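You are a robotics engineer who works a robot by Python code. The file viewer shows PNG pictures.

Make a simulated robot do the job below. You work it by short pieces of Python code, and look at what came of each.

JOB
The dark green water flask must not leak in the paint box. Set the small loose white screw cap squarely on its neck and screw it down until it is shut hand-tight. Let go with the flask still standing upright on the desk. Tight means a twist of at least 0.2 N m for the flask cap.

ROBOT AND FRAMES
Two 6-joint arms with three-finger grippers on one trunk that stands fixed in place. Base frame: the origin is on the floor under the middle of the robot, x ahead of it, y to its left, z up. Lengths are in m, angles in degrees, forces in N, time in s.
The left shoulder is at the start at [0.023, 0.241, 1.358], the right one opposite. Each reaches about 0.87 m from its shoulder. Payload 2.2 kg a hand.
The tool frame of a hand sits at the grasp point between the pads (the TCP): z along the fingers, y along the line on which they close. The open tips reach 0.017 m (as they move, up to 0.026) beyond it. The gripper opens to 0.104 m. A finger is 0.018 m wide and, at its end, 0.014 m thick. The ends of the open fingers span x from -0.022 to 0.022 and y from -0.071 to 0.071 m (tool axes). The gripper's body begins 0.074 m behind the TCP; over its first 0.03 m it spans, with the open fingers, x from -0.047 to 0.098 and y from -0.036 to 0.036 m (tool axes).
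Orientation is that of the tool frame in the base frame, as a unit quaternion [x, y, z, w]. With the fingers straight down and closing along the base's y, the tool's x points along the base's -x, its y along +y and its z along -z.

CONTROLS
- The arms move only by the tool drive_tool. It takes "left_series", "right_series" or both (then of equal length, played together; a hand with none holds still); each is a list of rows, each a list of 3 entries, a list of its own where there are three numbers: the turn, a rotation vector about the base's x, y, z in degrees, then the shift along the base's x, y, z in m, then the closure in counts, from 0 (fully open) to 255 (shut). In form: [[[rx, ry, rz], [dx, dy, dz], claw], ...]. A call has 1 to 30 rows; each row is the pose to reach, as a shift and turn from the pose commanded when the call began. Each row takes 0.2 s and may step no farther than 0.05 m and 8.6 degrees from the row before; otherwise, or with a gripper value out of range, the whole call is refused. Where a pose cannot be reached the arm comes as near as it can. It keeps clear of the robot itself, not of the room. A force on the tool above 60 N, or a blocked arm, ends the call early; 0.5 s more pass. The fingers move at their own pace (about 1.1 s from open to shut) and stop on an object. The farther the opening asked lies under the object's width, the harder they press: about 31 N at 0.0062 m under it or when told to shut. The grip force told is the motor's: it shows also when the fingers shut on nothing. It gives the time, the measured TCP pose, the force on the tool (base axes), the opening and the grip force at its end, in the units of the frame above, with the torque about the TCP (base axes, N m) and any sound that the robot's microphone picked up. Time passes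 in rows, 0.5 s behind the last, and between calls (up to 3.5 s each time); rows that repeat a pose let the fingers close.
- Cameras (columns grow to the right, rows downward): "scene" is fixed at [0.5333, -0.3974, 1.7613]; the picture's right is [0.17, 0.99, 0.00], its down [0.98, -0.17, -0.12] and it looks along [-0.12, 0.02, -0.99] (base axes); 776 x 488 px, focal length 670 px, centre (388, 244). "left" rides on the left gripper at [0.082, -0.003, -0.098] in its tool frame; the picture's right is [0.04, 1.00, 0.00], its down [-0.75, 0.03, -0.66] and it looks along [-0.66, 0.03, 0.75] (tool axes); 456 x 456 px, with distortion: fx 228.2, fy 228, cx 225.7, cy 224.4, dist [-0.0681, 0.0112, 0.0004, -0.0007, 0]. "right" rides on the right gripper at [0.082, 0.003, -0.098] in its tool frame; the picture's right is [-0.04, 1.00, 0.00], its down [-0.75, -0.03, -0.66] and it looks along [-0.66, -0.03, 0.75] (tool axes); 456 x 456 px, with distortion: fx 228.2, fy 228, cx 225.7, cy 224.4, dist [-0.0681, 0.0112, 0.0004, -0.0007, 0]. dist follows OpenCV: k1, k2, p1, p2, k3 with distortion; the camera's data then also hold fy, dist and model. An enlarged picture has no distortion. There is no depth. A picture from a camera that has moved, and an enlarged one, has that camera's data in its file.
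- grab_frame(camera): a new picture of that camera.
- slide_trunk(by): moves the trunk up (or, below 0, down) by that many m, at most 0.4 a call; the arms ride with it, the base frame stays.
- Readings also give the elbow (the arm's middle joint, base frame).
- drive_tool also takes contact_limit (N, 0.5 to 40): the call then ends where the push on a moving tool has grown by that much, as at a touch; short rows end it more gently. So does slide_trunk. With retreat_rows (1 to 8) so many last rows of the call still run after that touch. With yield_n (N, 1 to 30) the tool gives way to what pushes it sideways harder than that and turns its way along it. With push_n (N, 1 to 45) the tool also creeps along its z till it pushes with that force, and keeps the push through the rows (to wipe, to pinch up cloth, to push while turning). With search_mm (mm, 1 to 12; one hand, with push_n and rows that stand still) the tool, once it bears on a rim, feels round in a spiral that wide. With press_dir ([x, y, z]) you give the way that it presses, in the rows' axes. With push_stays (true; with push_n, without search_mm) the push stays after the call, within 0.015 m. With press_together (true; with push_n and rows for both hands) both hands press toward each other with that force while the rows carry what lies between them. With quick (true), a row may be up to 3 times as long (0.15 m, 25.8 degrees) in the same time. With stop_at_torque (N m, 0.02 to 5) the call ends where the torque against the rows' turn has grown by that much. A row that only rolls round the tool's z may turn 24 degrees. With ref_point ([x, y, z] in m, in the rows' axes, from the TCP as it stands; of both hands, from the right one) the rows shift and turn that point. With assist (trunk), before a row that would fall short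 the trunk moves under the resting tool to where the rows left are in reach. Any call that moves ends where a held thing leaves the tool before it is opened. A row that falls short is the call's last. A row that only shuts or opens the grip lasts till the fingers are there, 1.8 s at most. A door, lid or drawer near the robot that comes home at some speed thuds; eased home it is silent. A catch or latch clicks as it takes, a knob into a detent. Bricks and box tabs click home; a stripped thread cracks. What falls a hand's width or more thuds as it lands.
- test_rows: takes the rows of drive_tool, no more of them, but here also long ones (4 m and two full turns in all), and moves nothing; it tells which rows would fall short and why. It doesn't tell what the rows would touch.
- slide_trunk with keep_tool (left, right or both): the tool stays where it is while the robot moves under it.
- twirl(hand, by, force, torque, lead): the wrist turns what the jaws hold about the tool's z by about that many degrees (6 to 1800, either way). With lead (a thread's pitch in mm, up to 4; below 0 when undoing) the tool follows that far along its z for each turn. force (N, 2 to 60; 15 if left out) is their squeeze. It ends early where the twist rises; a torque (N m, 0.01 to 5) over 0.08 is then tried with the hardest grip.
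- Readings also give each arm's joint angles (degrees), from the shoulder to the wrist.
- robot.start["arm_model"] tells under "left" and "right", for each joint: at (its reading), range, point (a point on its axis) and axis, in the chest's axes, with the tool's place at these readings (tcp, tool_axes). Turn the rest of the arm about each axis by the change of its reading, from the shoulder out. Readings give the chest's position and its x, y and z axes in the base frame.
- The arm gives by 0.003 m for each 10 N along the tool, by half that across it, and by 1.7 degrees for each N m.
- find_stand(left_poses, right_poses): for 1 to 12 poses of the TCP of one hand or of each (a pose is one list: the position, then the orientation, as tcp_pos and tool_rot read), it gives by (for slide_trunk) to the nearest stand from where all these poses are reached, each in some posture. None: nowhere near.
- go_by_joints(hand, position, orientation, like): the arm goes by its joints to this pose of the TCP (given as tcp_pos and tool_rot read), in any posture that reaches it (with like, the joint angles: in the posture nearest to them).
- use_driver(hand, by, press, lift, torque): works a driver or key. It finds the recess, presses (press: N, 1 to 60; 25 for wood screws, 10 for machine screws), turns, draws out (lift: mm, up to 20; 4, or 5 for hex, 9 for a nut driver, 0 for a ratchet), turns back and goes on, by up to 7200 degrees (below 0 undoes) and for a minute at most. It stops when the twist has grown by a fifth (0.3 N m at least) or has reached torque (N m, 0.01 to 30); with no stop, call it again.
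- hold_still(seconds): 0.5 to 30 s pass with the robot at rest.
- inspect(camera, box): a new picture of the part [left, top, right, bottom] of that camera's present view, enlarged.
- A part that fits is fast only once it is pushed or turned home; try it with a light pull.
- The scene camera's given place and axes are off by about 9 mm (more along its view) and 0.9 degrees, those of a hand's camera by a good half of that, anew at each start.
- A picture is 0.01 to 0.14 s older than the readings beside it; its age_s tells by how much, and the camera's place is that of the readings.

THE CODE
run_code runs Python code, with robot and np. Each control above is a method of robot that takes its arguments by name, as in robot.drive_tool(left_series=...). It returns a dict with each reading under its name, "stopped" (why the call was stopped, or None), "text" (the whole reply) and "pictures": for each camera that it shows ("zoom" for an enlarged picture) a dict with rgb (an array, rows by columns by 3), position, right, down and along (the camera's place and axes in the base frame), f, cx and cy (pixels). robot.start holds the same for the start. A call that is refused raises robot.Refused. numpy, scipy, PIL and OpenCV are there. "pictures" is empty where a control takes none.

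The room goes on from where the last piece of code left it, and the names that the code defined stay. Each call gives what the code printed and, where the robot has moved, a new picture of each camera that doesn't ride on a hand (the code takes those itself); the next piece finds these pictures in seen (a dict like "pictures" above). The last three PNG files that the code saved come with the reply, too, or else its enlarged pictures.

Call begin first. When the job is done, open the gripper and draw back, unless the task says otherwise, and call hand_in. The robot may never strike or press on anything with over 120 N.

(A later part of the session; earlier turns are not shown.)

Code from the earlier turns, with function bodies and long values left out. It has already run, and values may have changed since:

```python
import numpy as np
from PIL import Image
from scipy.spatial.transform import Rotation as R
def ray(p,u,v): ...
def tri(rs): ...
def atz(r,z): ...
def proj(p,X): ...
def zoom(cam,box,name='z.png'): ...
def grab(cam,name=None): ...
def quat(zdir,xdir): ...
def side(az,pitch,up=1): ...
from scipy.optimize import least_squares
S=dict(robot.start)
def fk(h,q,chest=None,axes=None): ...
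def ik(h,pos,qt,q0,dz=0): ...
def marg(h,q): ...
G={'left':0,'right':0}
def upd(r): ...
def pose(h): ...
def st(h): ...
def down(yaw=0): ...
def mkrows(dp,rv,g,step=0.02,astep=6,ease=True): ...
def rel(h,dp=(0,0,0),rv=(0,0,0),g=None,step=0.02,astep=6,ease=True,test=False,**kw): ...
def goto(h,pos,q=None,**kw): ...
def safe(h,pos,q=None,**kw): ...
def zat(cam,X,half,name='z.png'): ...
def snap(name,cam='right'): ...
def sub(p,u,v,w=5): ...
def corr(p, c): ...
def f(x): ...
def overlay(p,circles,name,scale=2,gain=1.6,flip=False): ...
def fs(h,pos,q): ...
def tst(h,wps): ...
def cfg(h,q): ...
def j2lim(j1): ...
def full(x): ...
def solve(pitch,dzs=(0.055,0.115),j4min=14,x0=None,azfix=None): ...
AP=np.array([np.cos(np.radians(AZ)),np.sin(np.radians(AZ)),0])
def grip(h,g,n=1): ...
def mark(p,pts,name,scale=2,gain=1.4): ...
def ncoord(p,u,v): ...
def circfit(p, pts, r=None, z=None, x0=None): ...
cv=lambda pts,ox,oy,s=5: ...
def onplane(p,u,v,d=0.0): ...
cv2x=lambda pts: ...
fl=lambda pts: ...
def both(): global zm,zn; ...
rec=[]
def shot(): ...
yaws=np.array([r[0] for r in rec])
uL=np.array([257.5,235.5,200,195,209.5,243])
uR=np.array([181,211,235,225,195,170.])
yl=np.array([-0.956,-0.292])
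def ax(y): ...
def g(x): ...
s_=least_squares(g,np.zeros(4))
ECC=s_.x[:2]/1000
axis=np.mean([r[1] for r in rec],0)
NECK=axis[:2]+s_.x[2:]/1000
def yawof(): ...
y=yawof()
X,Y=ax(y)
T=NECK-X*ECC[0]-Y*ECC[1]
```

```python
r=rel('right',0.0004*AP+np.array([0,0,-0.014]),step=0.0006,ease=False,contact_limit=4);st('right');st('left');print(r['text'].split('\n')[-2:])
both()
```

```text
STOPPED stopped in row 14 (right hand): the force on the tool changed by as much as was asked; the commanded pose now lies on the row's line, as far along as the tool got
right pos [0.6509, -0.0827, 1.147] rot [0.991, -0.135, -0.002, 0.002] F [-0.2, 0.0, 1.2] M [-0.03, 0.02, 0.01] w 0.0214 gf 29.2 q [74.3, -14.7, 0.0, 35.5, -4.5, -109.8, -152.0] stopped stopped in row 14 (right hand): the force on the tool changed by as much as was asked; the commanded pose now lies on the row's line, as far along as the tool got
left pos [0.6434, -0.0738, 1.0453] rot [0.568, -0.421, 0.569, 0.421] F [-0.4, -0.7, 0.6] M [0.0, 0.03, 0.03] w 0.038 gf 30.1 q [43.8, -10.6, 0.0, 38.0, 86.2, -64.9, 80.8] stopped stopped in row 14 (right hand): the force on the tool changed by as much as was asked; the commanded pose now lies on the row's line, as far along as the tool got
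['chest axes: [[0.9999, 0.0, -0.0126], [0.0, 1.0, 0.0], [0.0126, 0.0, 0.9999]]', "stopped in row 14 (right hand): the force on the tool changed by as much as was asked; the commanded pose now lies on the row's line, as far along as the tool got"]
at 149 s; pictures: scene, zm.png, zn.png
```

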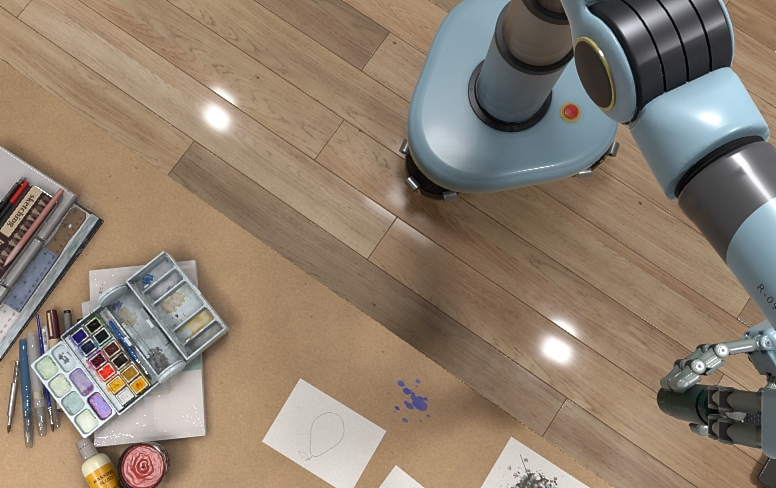

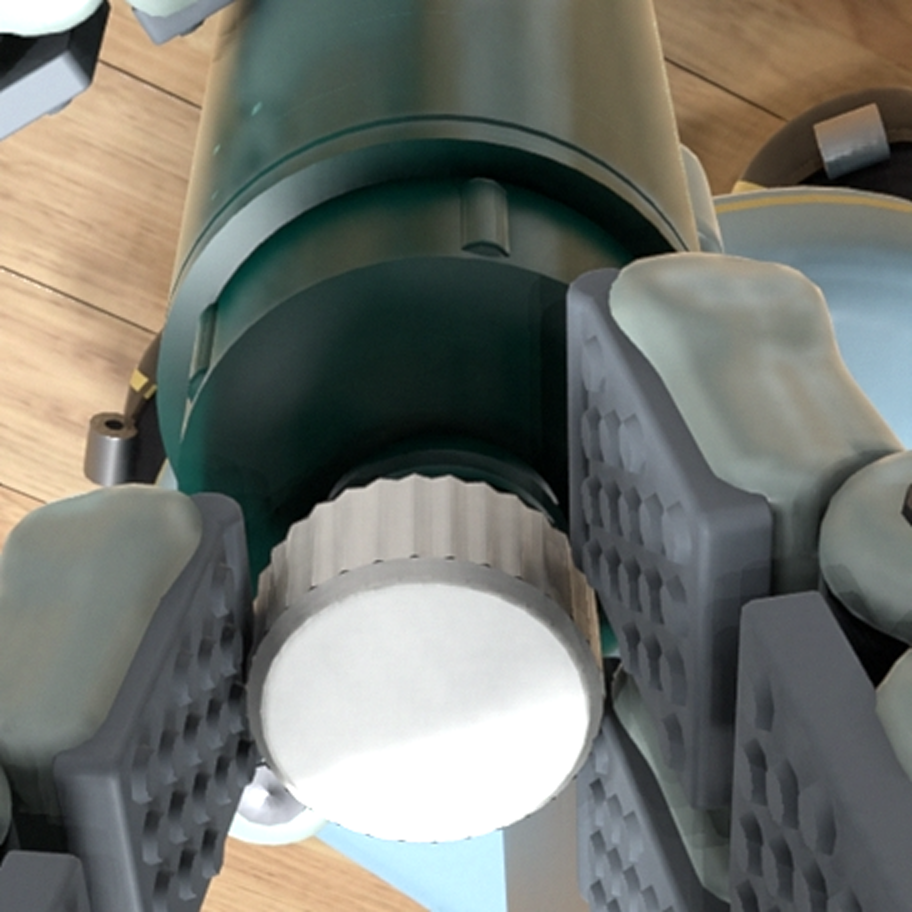

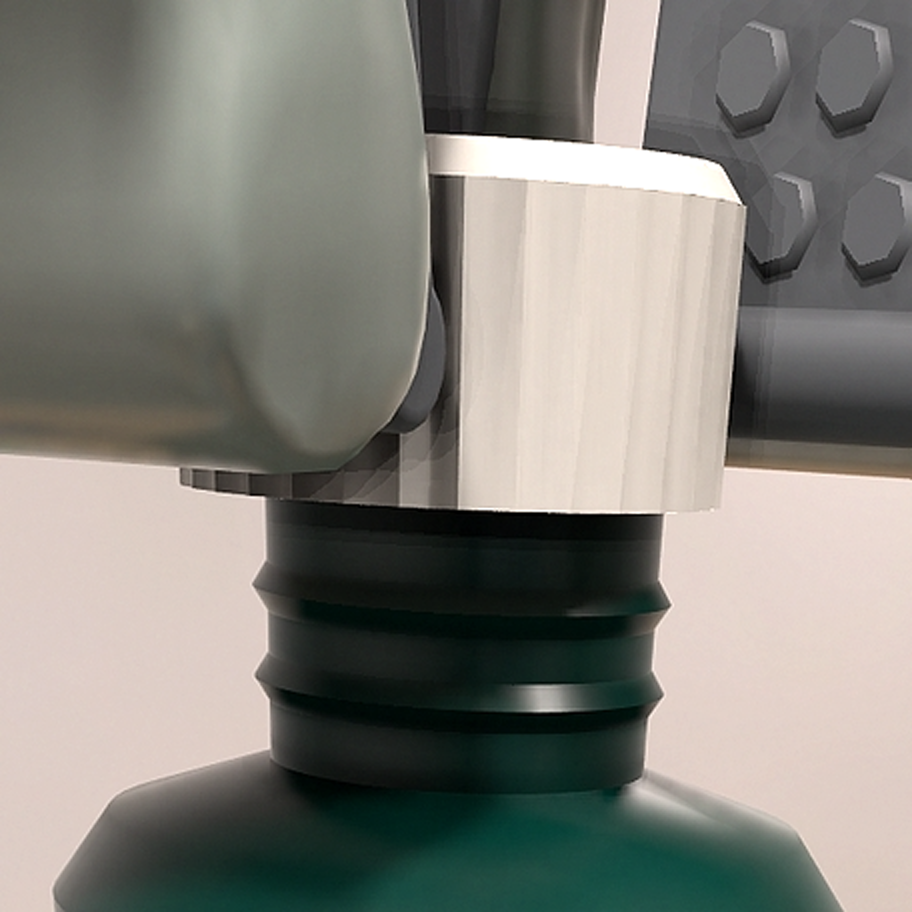

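```python
rel('right',[0,0,0.0015],ease=False)
rel('right',[-0.0003,-0.0013,0],ease=False);upd(robot.hold_still(seconds=0.5));st('right')
both()
```

```text
right pos [0.6498, -0.0857, 1.1482] rot [0.991, -0.135, -0.002, 0.002] F [0.5, 0.0, 0.5] M [-0.02, 0.01, -0.01] w 0.0214 gf 29.7 q [74.0, -14.6, 0.0, 36.2, -4.6, -110.4, -152.2] stopped None
at 151 s; pictures: scene, zm.png, zn.png
```

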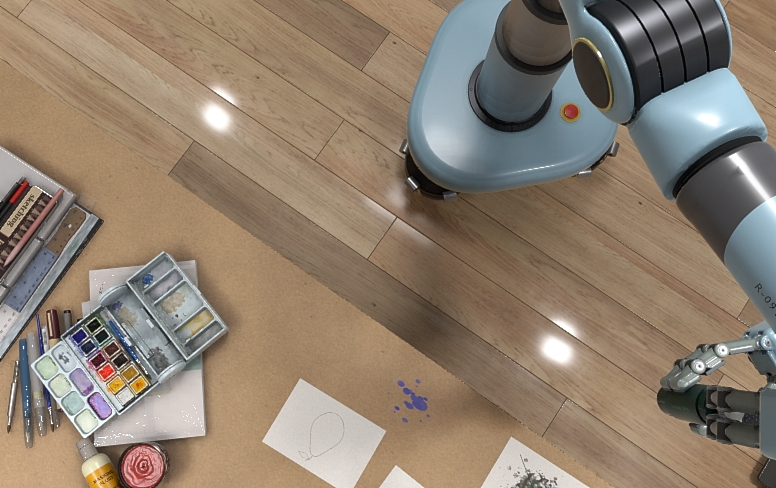

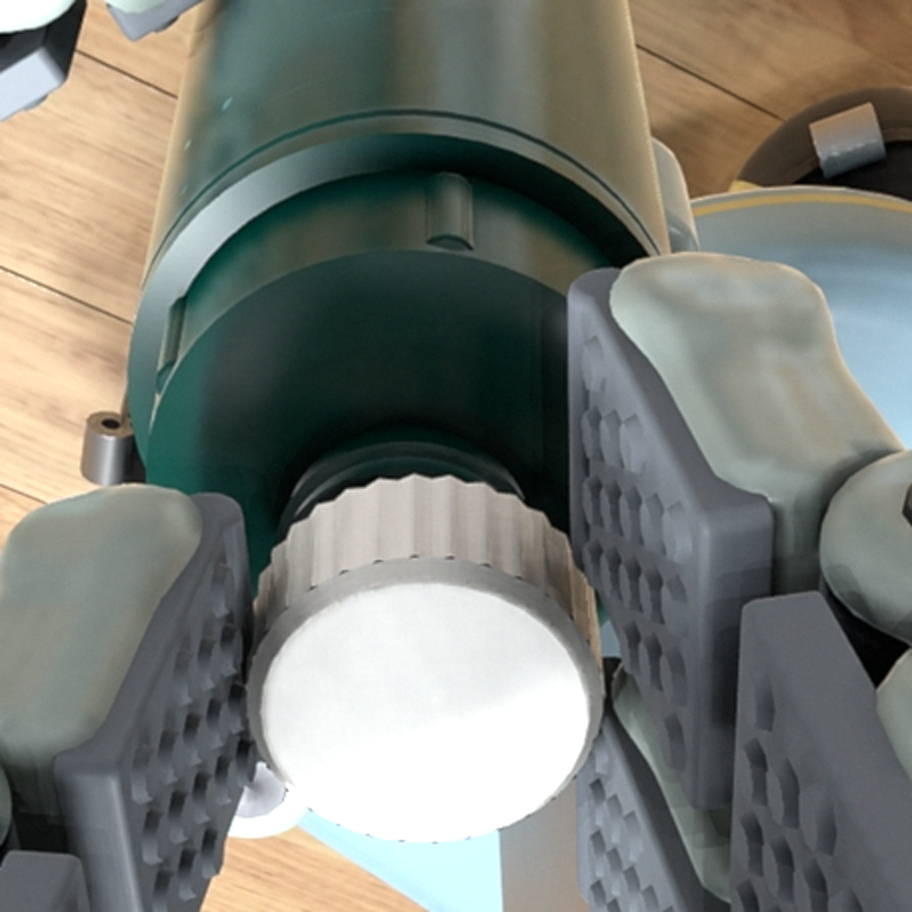

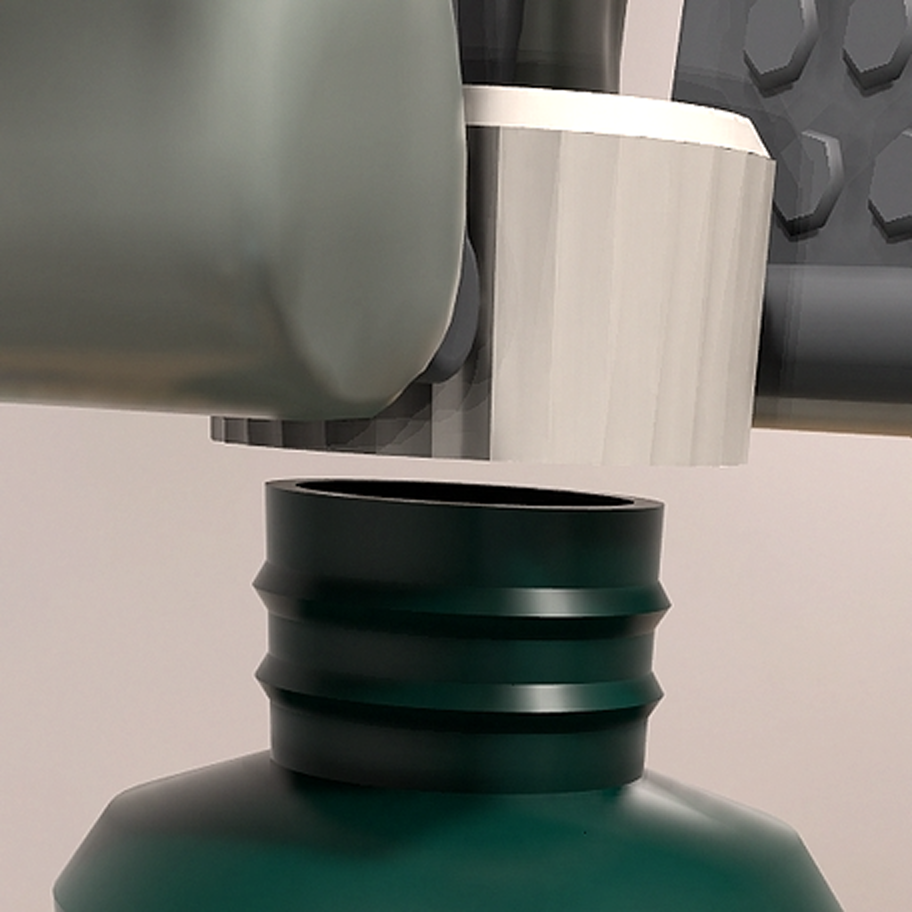

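```python
r=rel('right',[0.0001,0.0003,-0.012],step=0.0005,ease=False,contact_limit=4);st('right');st('left')
both()
```

```text
STOPPED stopped in row 11 (right hand): the force on the tool changed by as much as was asked; the commanded pose now lies on the row's line, as far along as the tool got
right pos [0.6494, -0.0862, 1.1462] rot [0.991, -0.135, -0.002, 0.002] F [-0.1, -0.8, 0.7] M [0.0, -0.01, 0.01] w 0.0214 gf 29.6 q [73.8, -14.6, 0.0, 36.3, -4.6, -110.2, -152.2] stopped stopped in row 11 (right hand): the force on the tool changed by as much as was asked; the commanded pose now lies on the row's line, as far along as the tool got
left pos [0.6442, -0.073, 1.0444] rot [0.567, -0.421, 0.569, 0.421] F [0.5, 0.7, 0.6] M [-0.05, -0.03, -0.01] w 0.038 gf 29.9 q [43.9, -10.6, 0.0, 37.8, 86.3, -64.9, 80.5] stopped stopped in row 11 (right hand): the force on the tool changed by as much as was asked; the commanded pose now lies on the row's line, as far along as the tool got
at 153 s; pictures: scene, zm.png, zn.png
```

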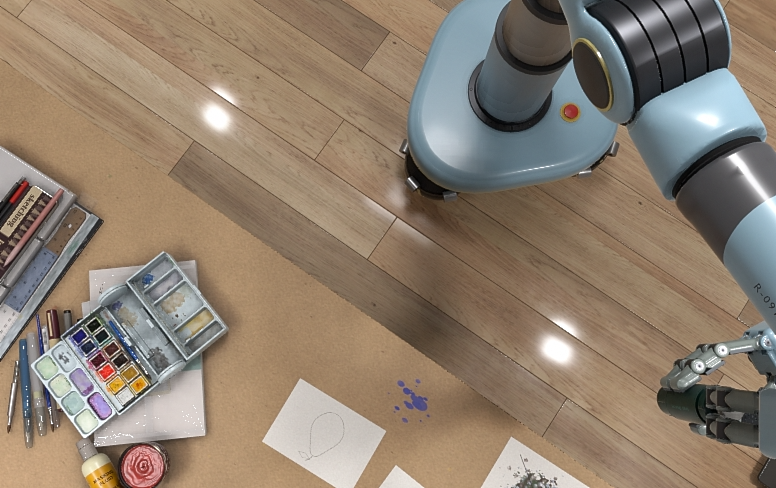

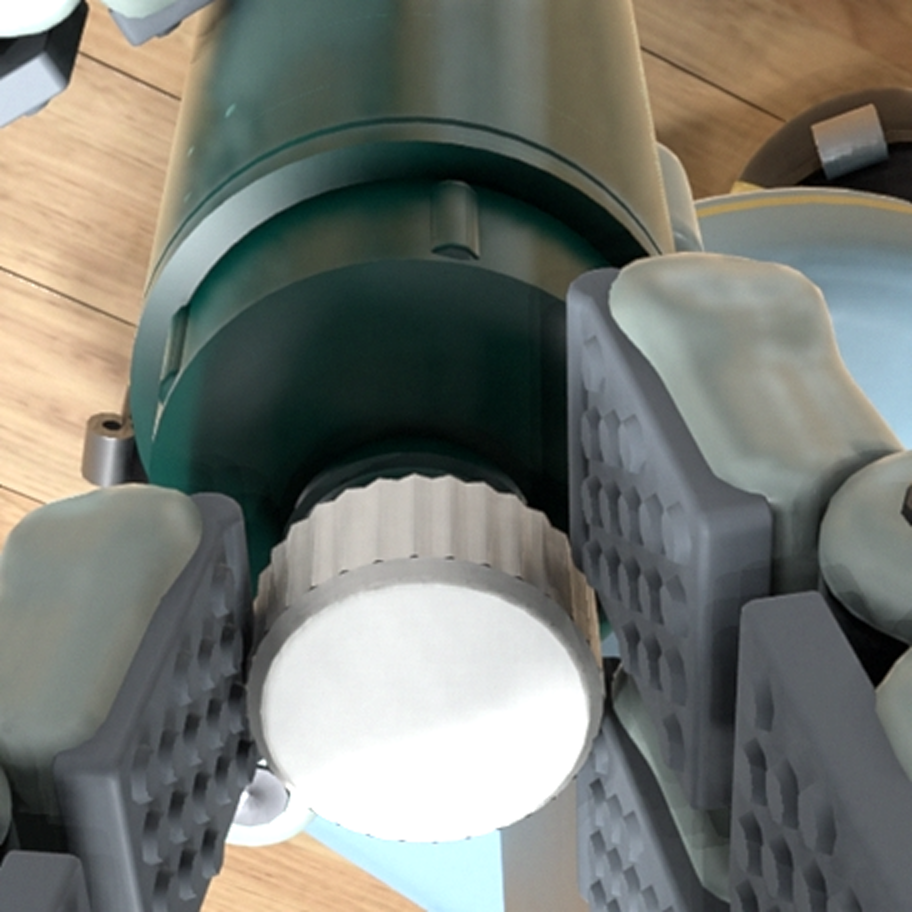

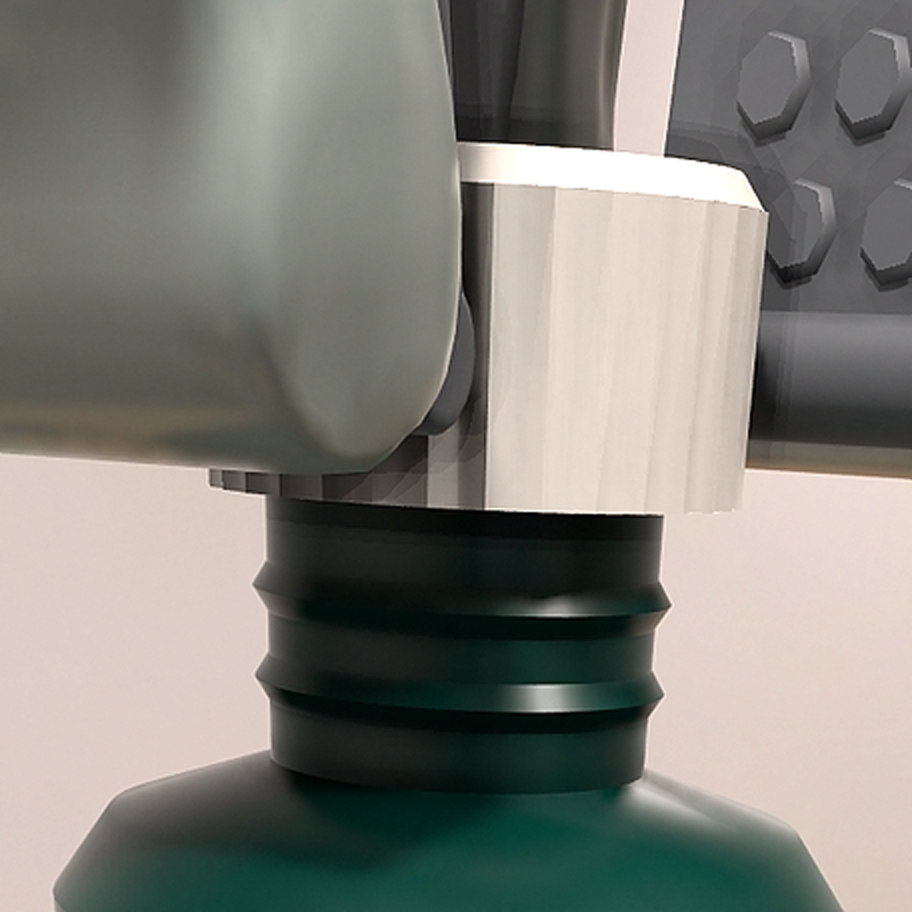

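```python
rel('right',[0.0002,0.001,0.0003],ease=False);upd(robot.hold_still(seconds=0.5));st('right')
both()
```

```text
right pos [0.6499, -0.0851, 1.1455] rot [0.991, -0.134, -0.002, 0.002] F [-0.5, -0.1, 0.2] M [-0.01, 0.03, 0.0] w 0.0214 gf 30.0 q [73.9, -14.8, 0.0, 36.1, -4.6, -110.1, -152.1] stopped None
at 154 s; pictures: scene, zm.png, zn.png
```

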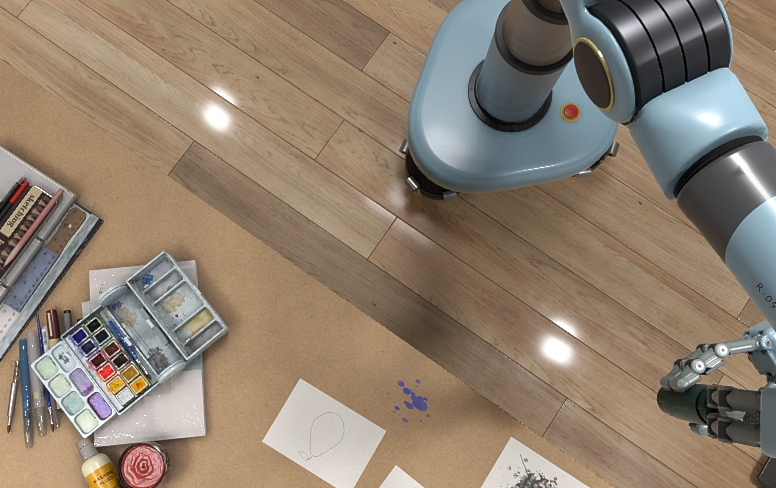

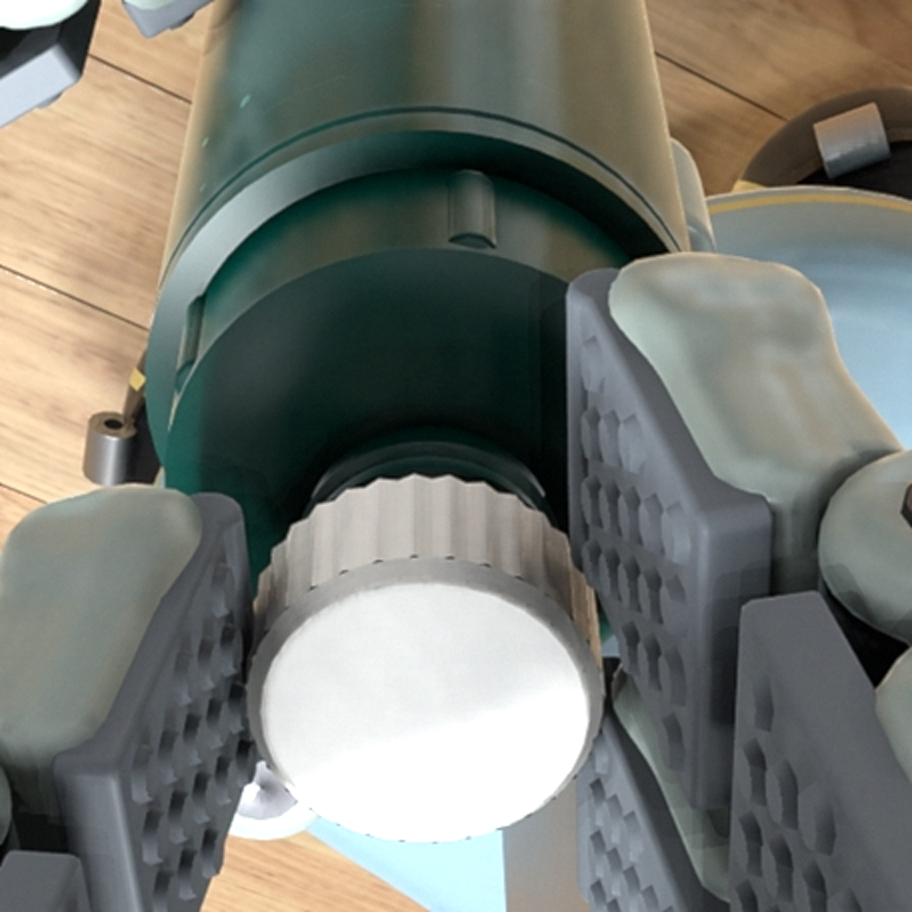

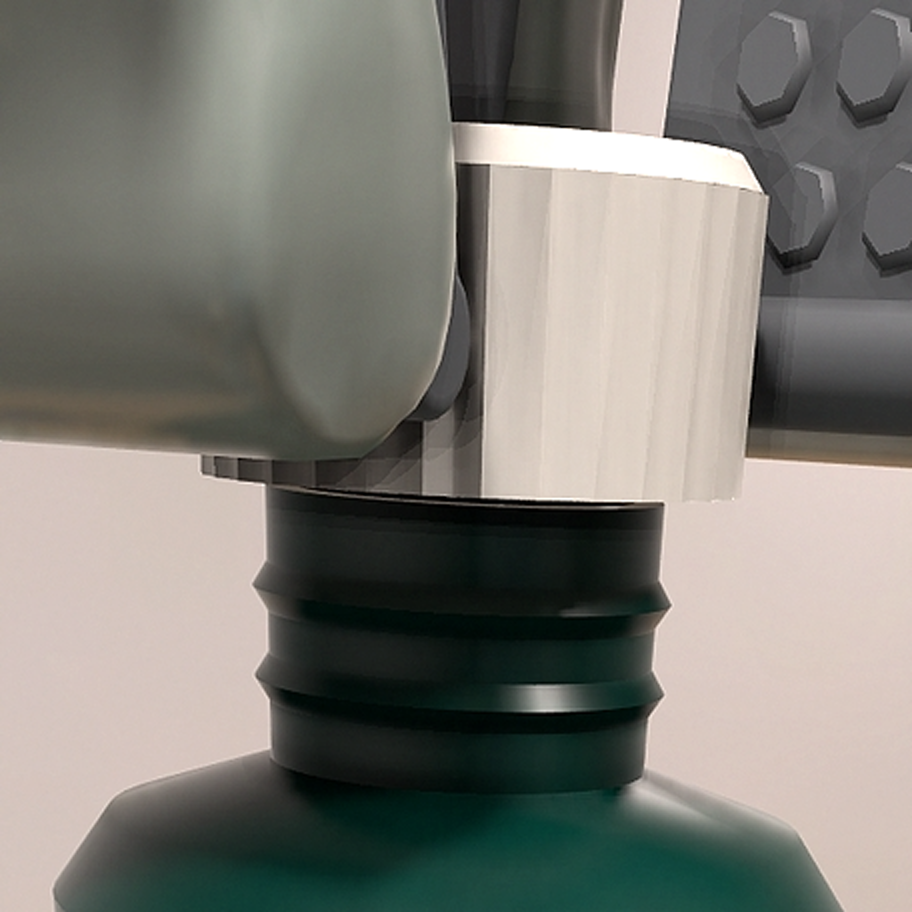

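```python
r=rel('right',[0,0,-0.011],step=0.0005,ease=False,contact_limit=5);st('right');st('left');print([l for l in r['text'].split('\n') if 'sound' in l or 'click' in l])
both()
```

```text
STOPPED stopped in row 18 (right hand): the force on the tool changed by as much as was asked; the commanded pose now lies on the row's line, as far along as the tool got
right pos [0.6503, -0.0858, 1.139] rot [0.991, -0.135, -0.002, 0.002] F [0.0, -0.6, 0.9] M [-0.03, -0.01, -0.01] w 0.0214 gf 29.6 q [73.6, -14.7, 0.0, 35.8, -4.7, -109.4, -152.1] stopped stopped in row 18 (right hand): the force on the tool changed by as much as was asked; the commanded pose now lies on the row's line, as far along as the tool got
left pos [0.6432, -0.0744, 1.0438] rot [0.569, -0.42, 0.567, 0.422] F [-0.4, 0.0, 0.3] M [-0.07, -0.06, -0.02] w 0.038 gf 30.2 q [43.8, -10.6, 0.0, 37.9, 86.1, -64.9, 80.9] stopped stopped in row 18 (right hand): the force on the tool changed by as much as was asked; the commanded pose now lies on the row's line, as far along as the tool got
[]
at 158 s; pictures: scene, zm.png, zn.png
```

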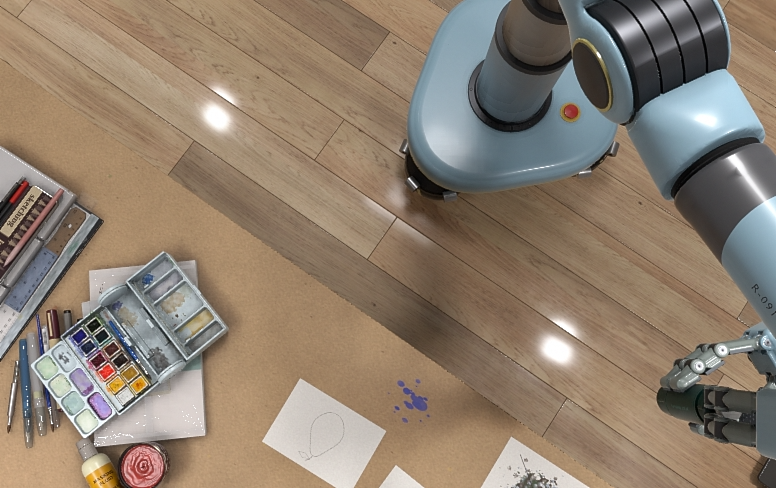

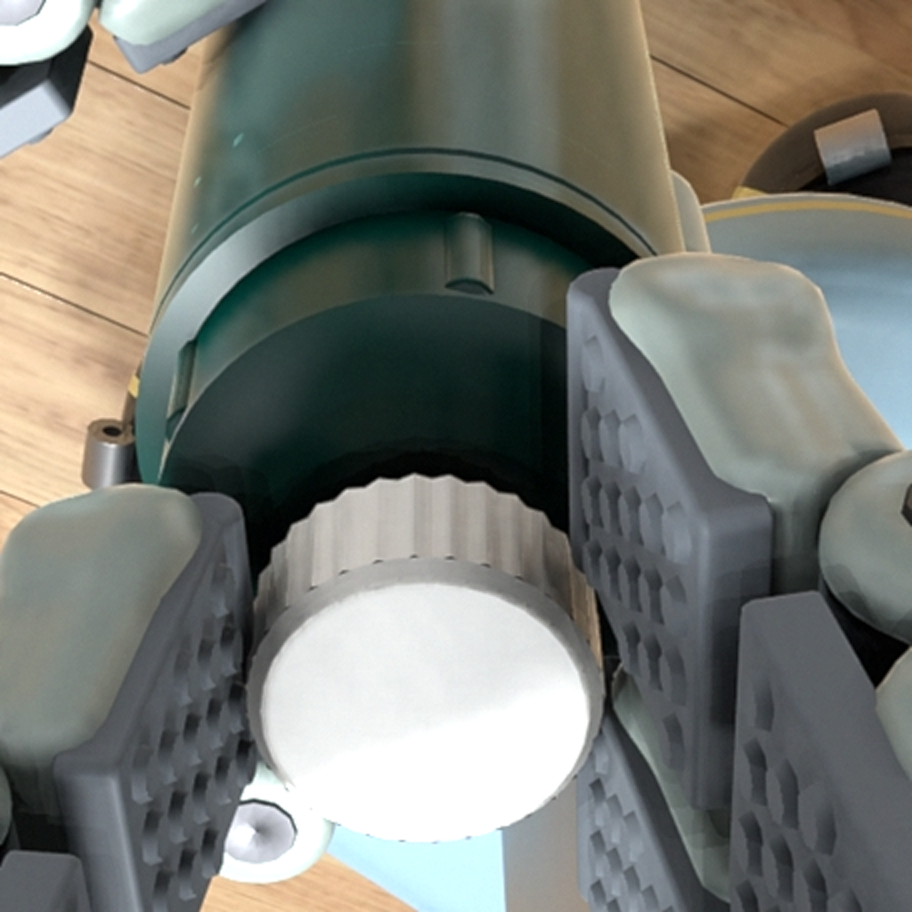

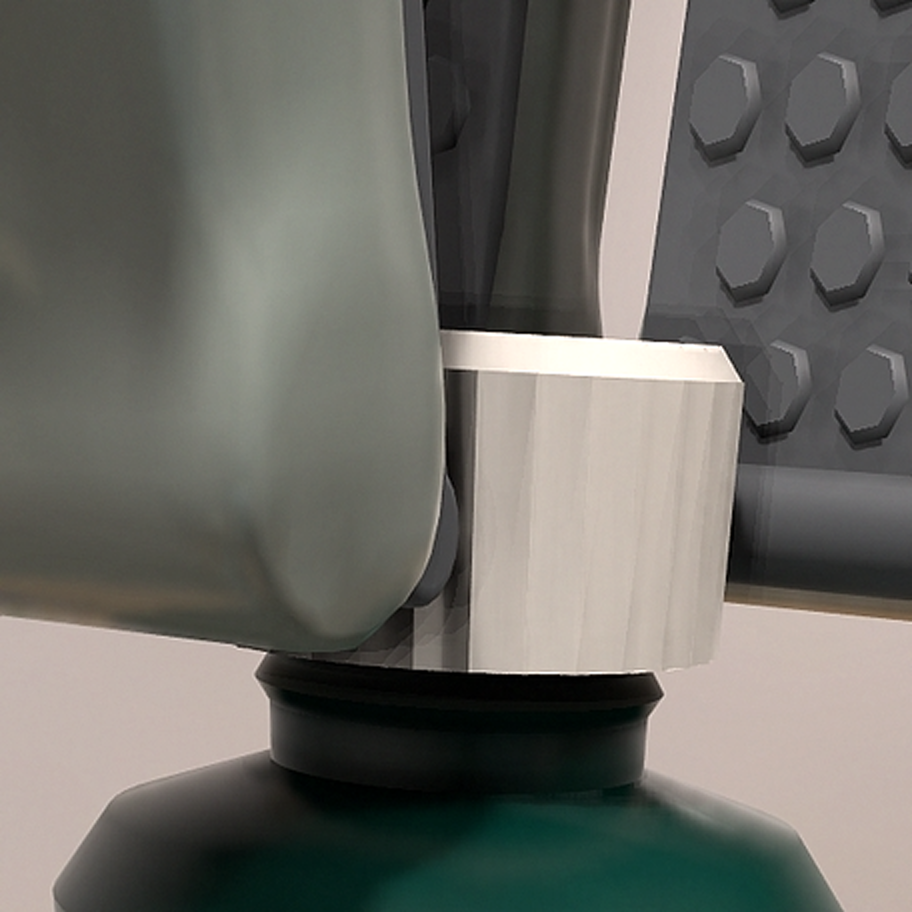

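```python
def turn(deg,per=6,push=4,tq=0.15,ecc=None,**kw):
    e=ECC if ecc is None else ecc
    X,Y=ax(yawof());c=X*e[0]+Y*e[1]
    n=int(np.ceil(abs(deg)/per));rows=[[[0,0,-deg*(i+1)/n],[0,0,0],G['right']] for i in range(n)]
    a=dict(right_series=rows,ref_point=[float(c[0]),float(c[1]),-0.015],stop_at_torque=tq,**kw)
    if push: a['push_n']=push
    r=upd(robot.drive_tool(**a))
    print('yaw',round(yawof(),1));st('right');st('left')
    print([l for l in r['text'].split('\n') if not l.startswith(('left_','right_','chest','trunk','time'))])
    return r
turn(90);both()
```

```text
yaw 74.9
right pos [0.6479, -0.0886, 1.1394] rot [-0.608, 0.794, -0.001, 0.0] F [-0.5, 1.2, 3.8] M [0.0, 0.02, 0.01] w 0.0214 gf 30.2 q [71.7, -14.6, 0.0, 39.2, -5.0, -110.6, -62.9] stopped None
left pos [0.6428, -0.0736, 1.0417] rot [0.571, -0.421, 0.565, 0.421] F [0.6, -0.8, 0.7] M [0.09, 0.0, -0.03] w 0.038 gf 30.0 q [44.0, -10.6, 0.0, 37.4, 86.0, -64.8, 80.8] stopped None
["right joints allow a turn about the tool's z of: [230.0, -110.0]"]
at 162 s; pictures: scene, zm.png, zn.png
```

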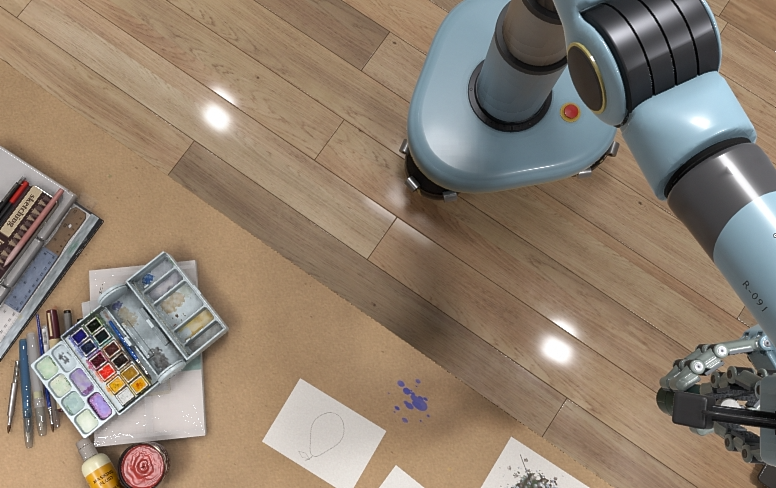

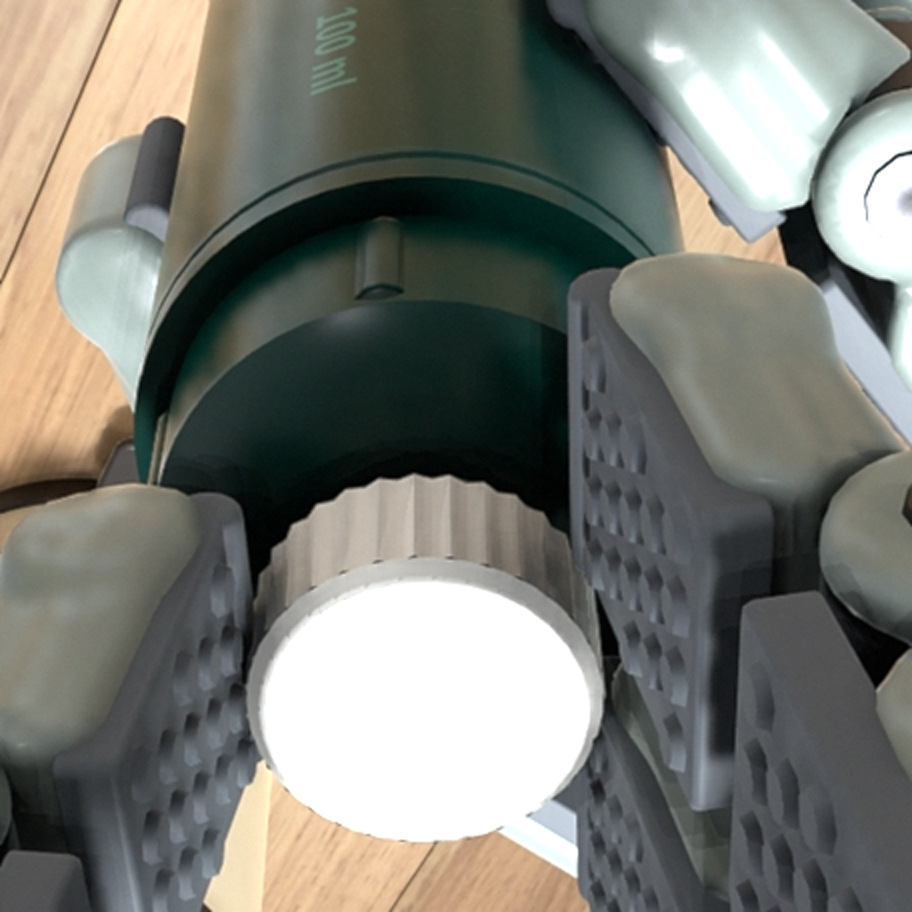

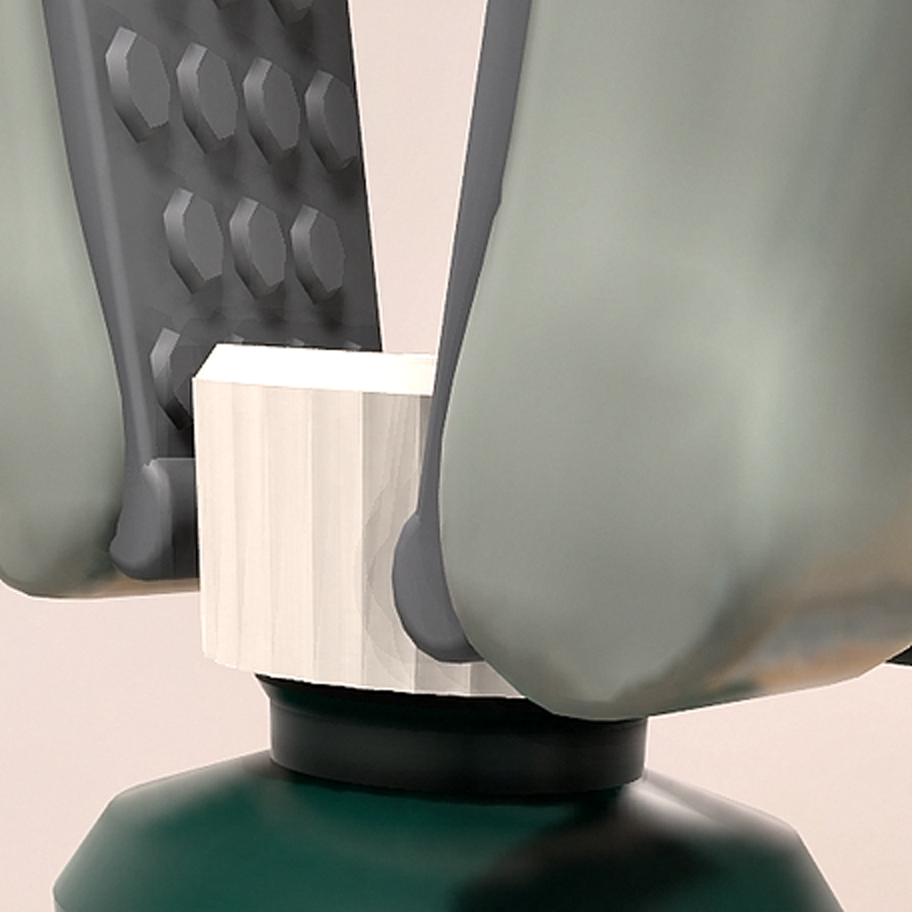

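```python
turn(105,push=3);
if not S['stopped']: turn(105,push=3)
both()
```

```text
yaw -30.3
right pos [0.6459, -0.0852, 1.1364] rot [0.261, 0.965, 0.0, 0.003] F [1.4, 1.1, 3.1] M [-0.03, 0.0, 0.03] w 0.0214 gf 30.0 q [70.8, -15.1, 0.0, 40.8, -5.7, -111.2, 42.4] stopped None
left pos [0.6426, -0.0736, 1.0415] rot [0.57, -0.422, 0.567, 0.419] F [-1.3, -1.6, 0.2] M [0.16, -0.09, -0.04] w 0.038 gf 30.2 q [44.0, -10.6, 0.0, 37.6, 85.9, -64.9, 80.7] stopped None
["right joints allow a turn about the tool's z of: [130.0, -210.0]"]
yaw -135.2
right pos [0.6492, -0.0831, 1.1358] rot [0.925, 0.381, 0.001, 0.004] F [2.9, 0.2, 3.1] M [-0.04, 0.01, 0.01] w 0.0214 gf 30.4 q [72.1, -15.1, 0.0, 38.1, -5.4, -109.8, 147.7] stopped None
left pos [0.6438, -0.0736, 1.042] rot [0.568, -0.422, 0.568, 0.419] F [-3.0, 0.3, 0.2] M [0.08, -0.22, -0.04] w 0.038 gf 29.9 q [43.9, -10.5, 0.0, 37.5, 86.2, -64.9, 80.3] stopped None
["right joints allow a turn about the tool's z of: [20.0, -320.0]"]
at 170 s; pictures: scene, zm.png, zn.png
```

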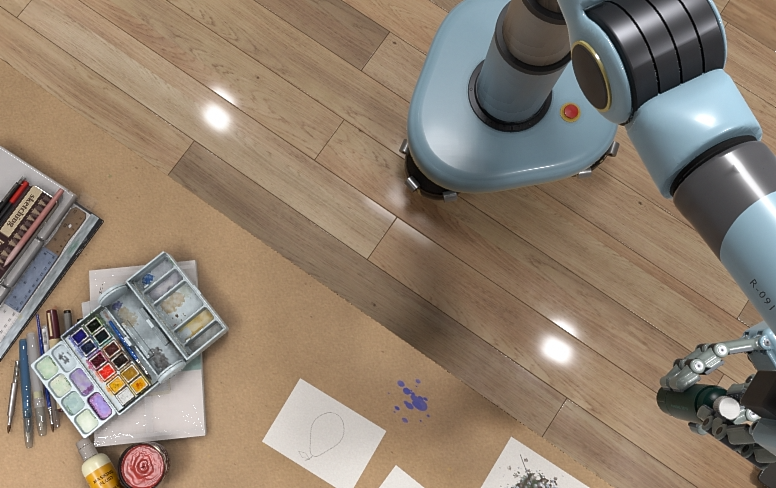

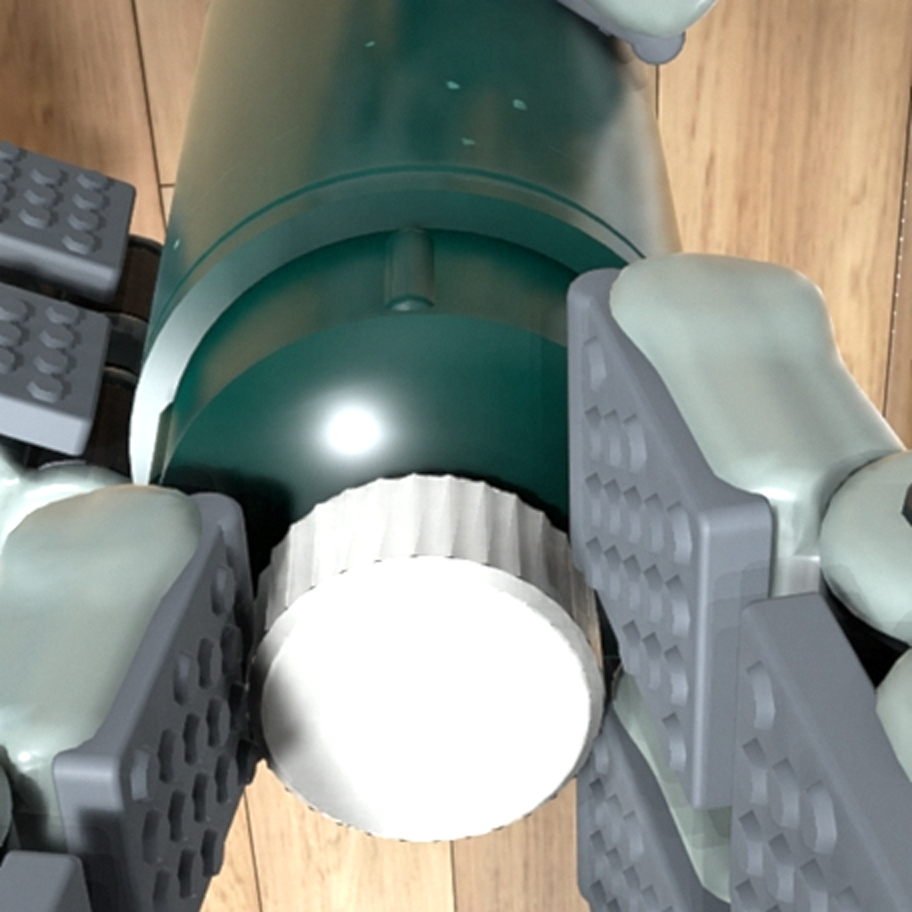

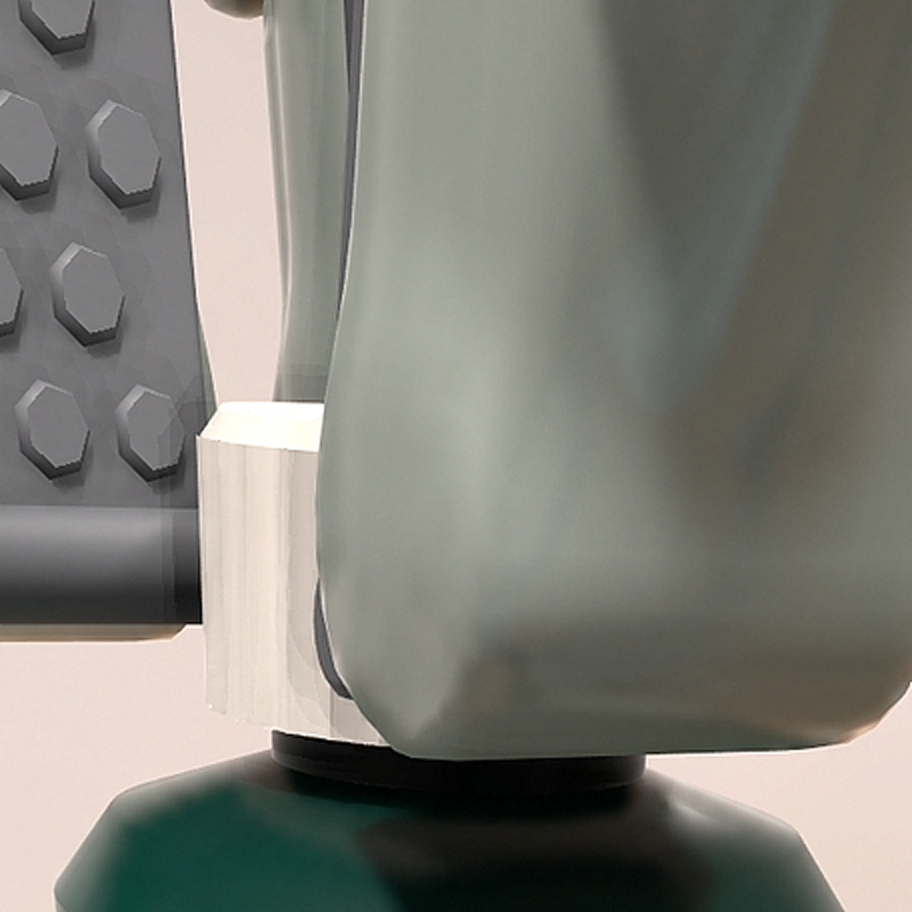

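```python
X,Y=ax(yawof());c=X*ECC[0]+Y*ECC[1]
grip('right',168,3);st('right');st('left')
zo=zoom('left',[178,0,268,90],'zo.png')
rel('right',[c[0],c[1],0.001],ease=False)
rel('right',rv=[0,0,120],astep=8,contact_limit=4);rel('right',rv=[0,0,122],astep=8,contact_limit=4)
upd(robot.hold_still(seconds=0.5));print(yawof());st('right');st('left')
both()
```

```text
right pos [0.6469, -0.0826, 1.135] rot [0.924, 0.381, 0.001, 0.003] F [0.4, -0.9, 0.0] M [0.0, -0.03, -0.01] w 0.0352 gf 0.1 q [71.9, -15.1, 0.0, 38.3, -5.5, -109.8, 147.7] stopped None
left pos [0.6442, -0.0743, 1.0429] rot [0.57, -0.42, 0.567, 0.421] F [-0.2, 0.1, -0.7] M [0.01, 0.01, 0.0] w 0.038 gf 30.3 q [44.0, -10.5, 0.0, 37.5, 86.2, -64.8, 80.8] stopped None
106.672343185163
right pos [0.6462, -0.0858, 1.1354] rot [0.802, -0.597, -0.003, 0.002] F [0.1, 0.3, -0.2] M [0.0, 0.0, -0.04] w 0.0352 gf 0.0 q [71.9, -14.7, 0.0, 38.3, -4.9, -110.5, -94.5] stopped None
left pos [0.6441, -0.0743, 1.0428] rot [0.57, -0.42, 0.566, 0.421] F [-0.1, -0.4, 0.9] M [-0.04, 0.02, 0.0] w 0.038 gf 29.7 q [44.0, -10.5, 0.0, 37.5, 86.1, -64.8, 80.8] stopped None
at 182 s; pictures: scene, zo.png, zm.png, zn.png
```

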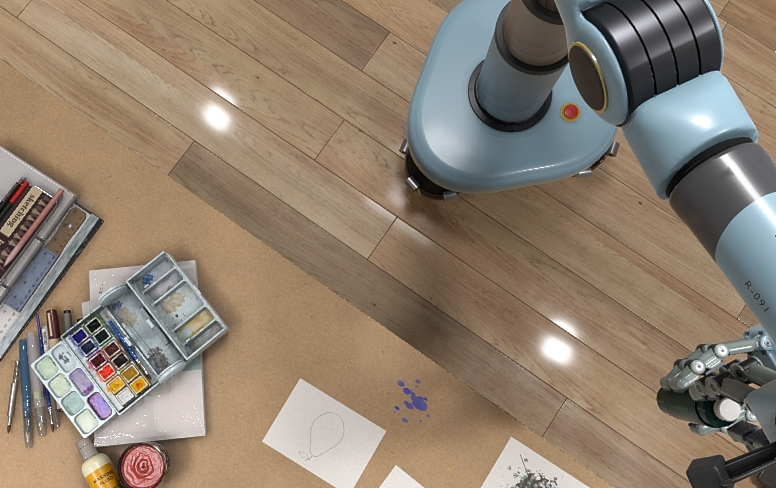

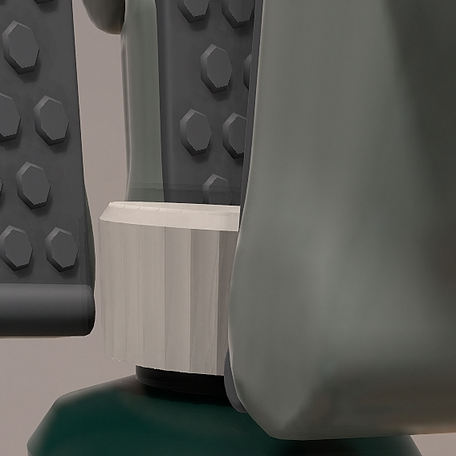

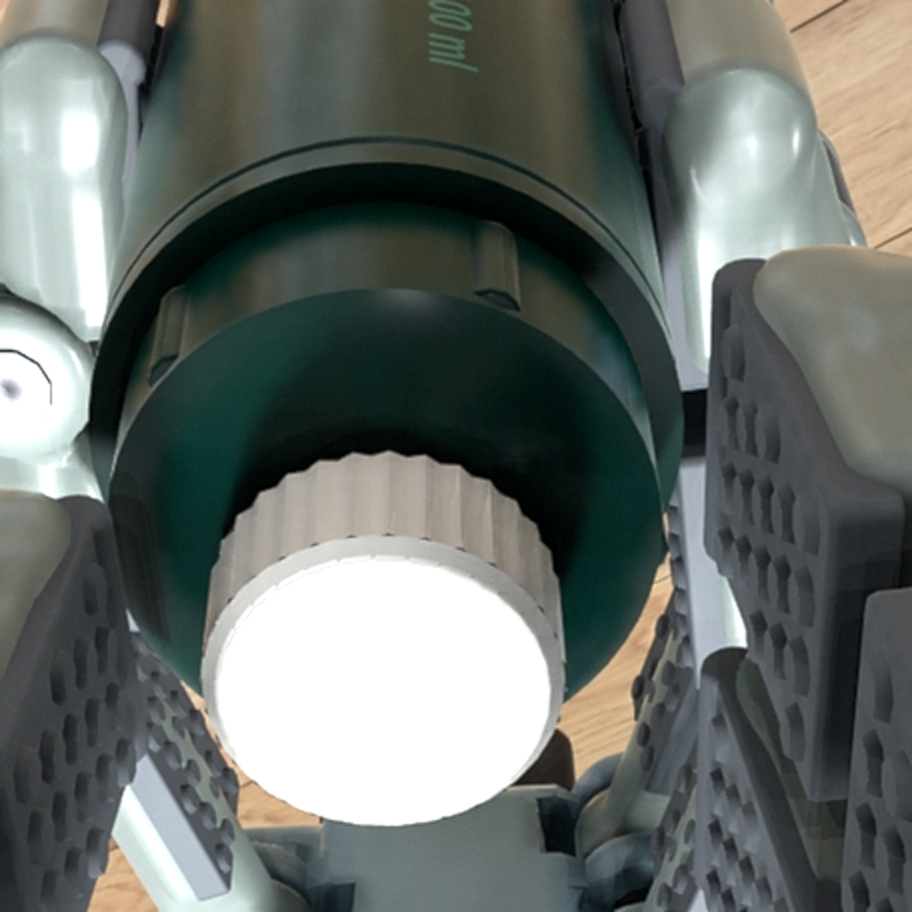

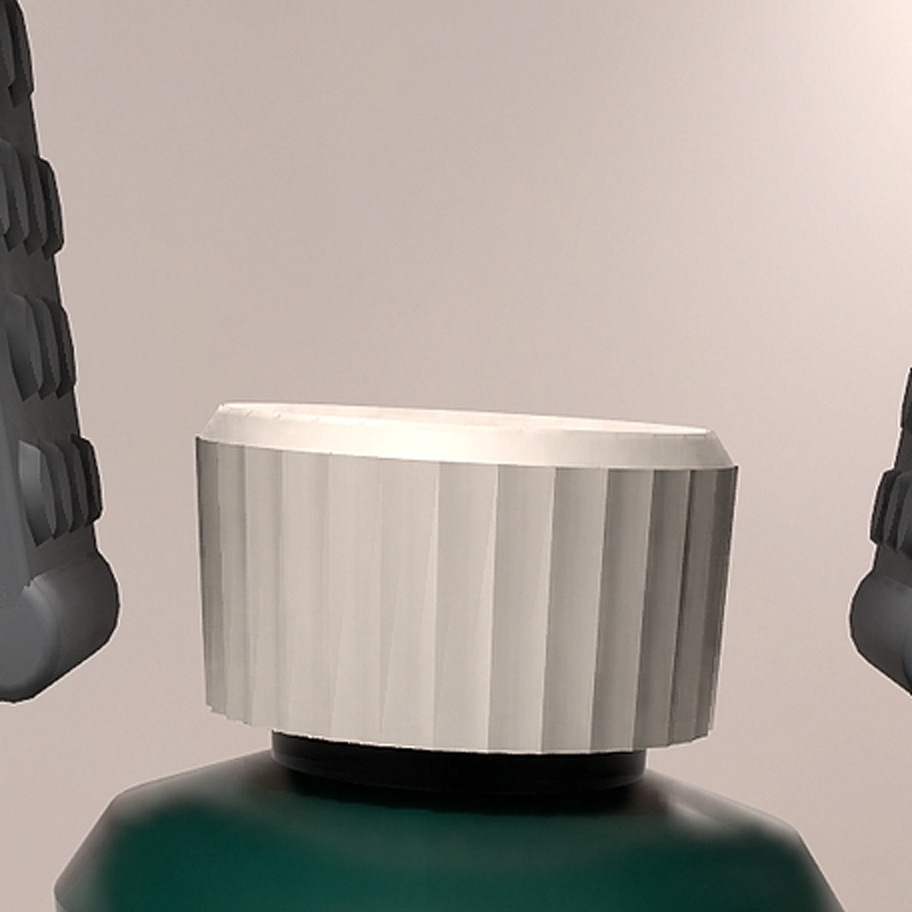

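```python
rel('right',[0.0025,0.0007,0.0006],ease=False)
grip('right',192,1);st('right')
grip('right',240,3);upd(robot.hold_still(seconds=1));st('right');st('left')
both()
```

```text
right pos [0.6505, -0.0849, 1.1354] rot [0.802, -0.597, -0.003, 0.003] F [0.2, -0.4, 0.5] M [0.0, 0.01, 0.01] w 0.026 gf 0.0 q [73.4, -14.6, 0.0, 35.5, -4.5, -109.1, -94.2] stopped None
right pos [0.6495, -0.0852, 1.1365] rot [0.803, -0.596, -0.002, 0.002] F [-1.2, -0.2, -0.2] M [-0.02, 0.03, 0.02] w 0.0202 gf 31.0 q [73.0, -14.7, 0.0, 36.4, -4.7, -109.4, -94.3] stopped None
left pos [0.6445, -0.0743, 1.043] rot [0.571, -0.419, 0.566, 0.422] F [1.8, -0.2, 0.1] M [-0.01, 0.11, 0.0] w 0.038 gf 30.0 q [44.0, -10.5, 0.0, 37.5, 86.2, -64.8, 81.0] stopped None
at 185 s; pictures: scene, zm.png, zn.png
```

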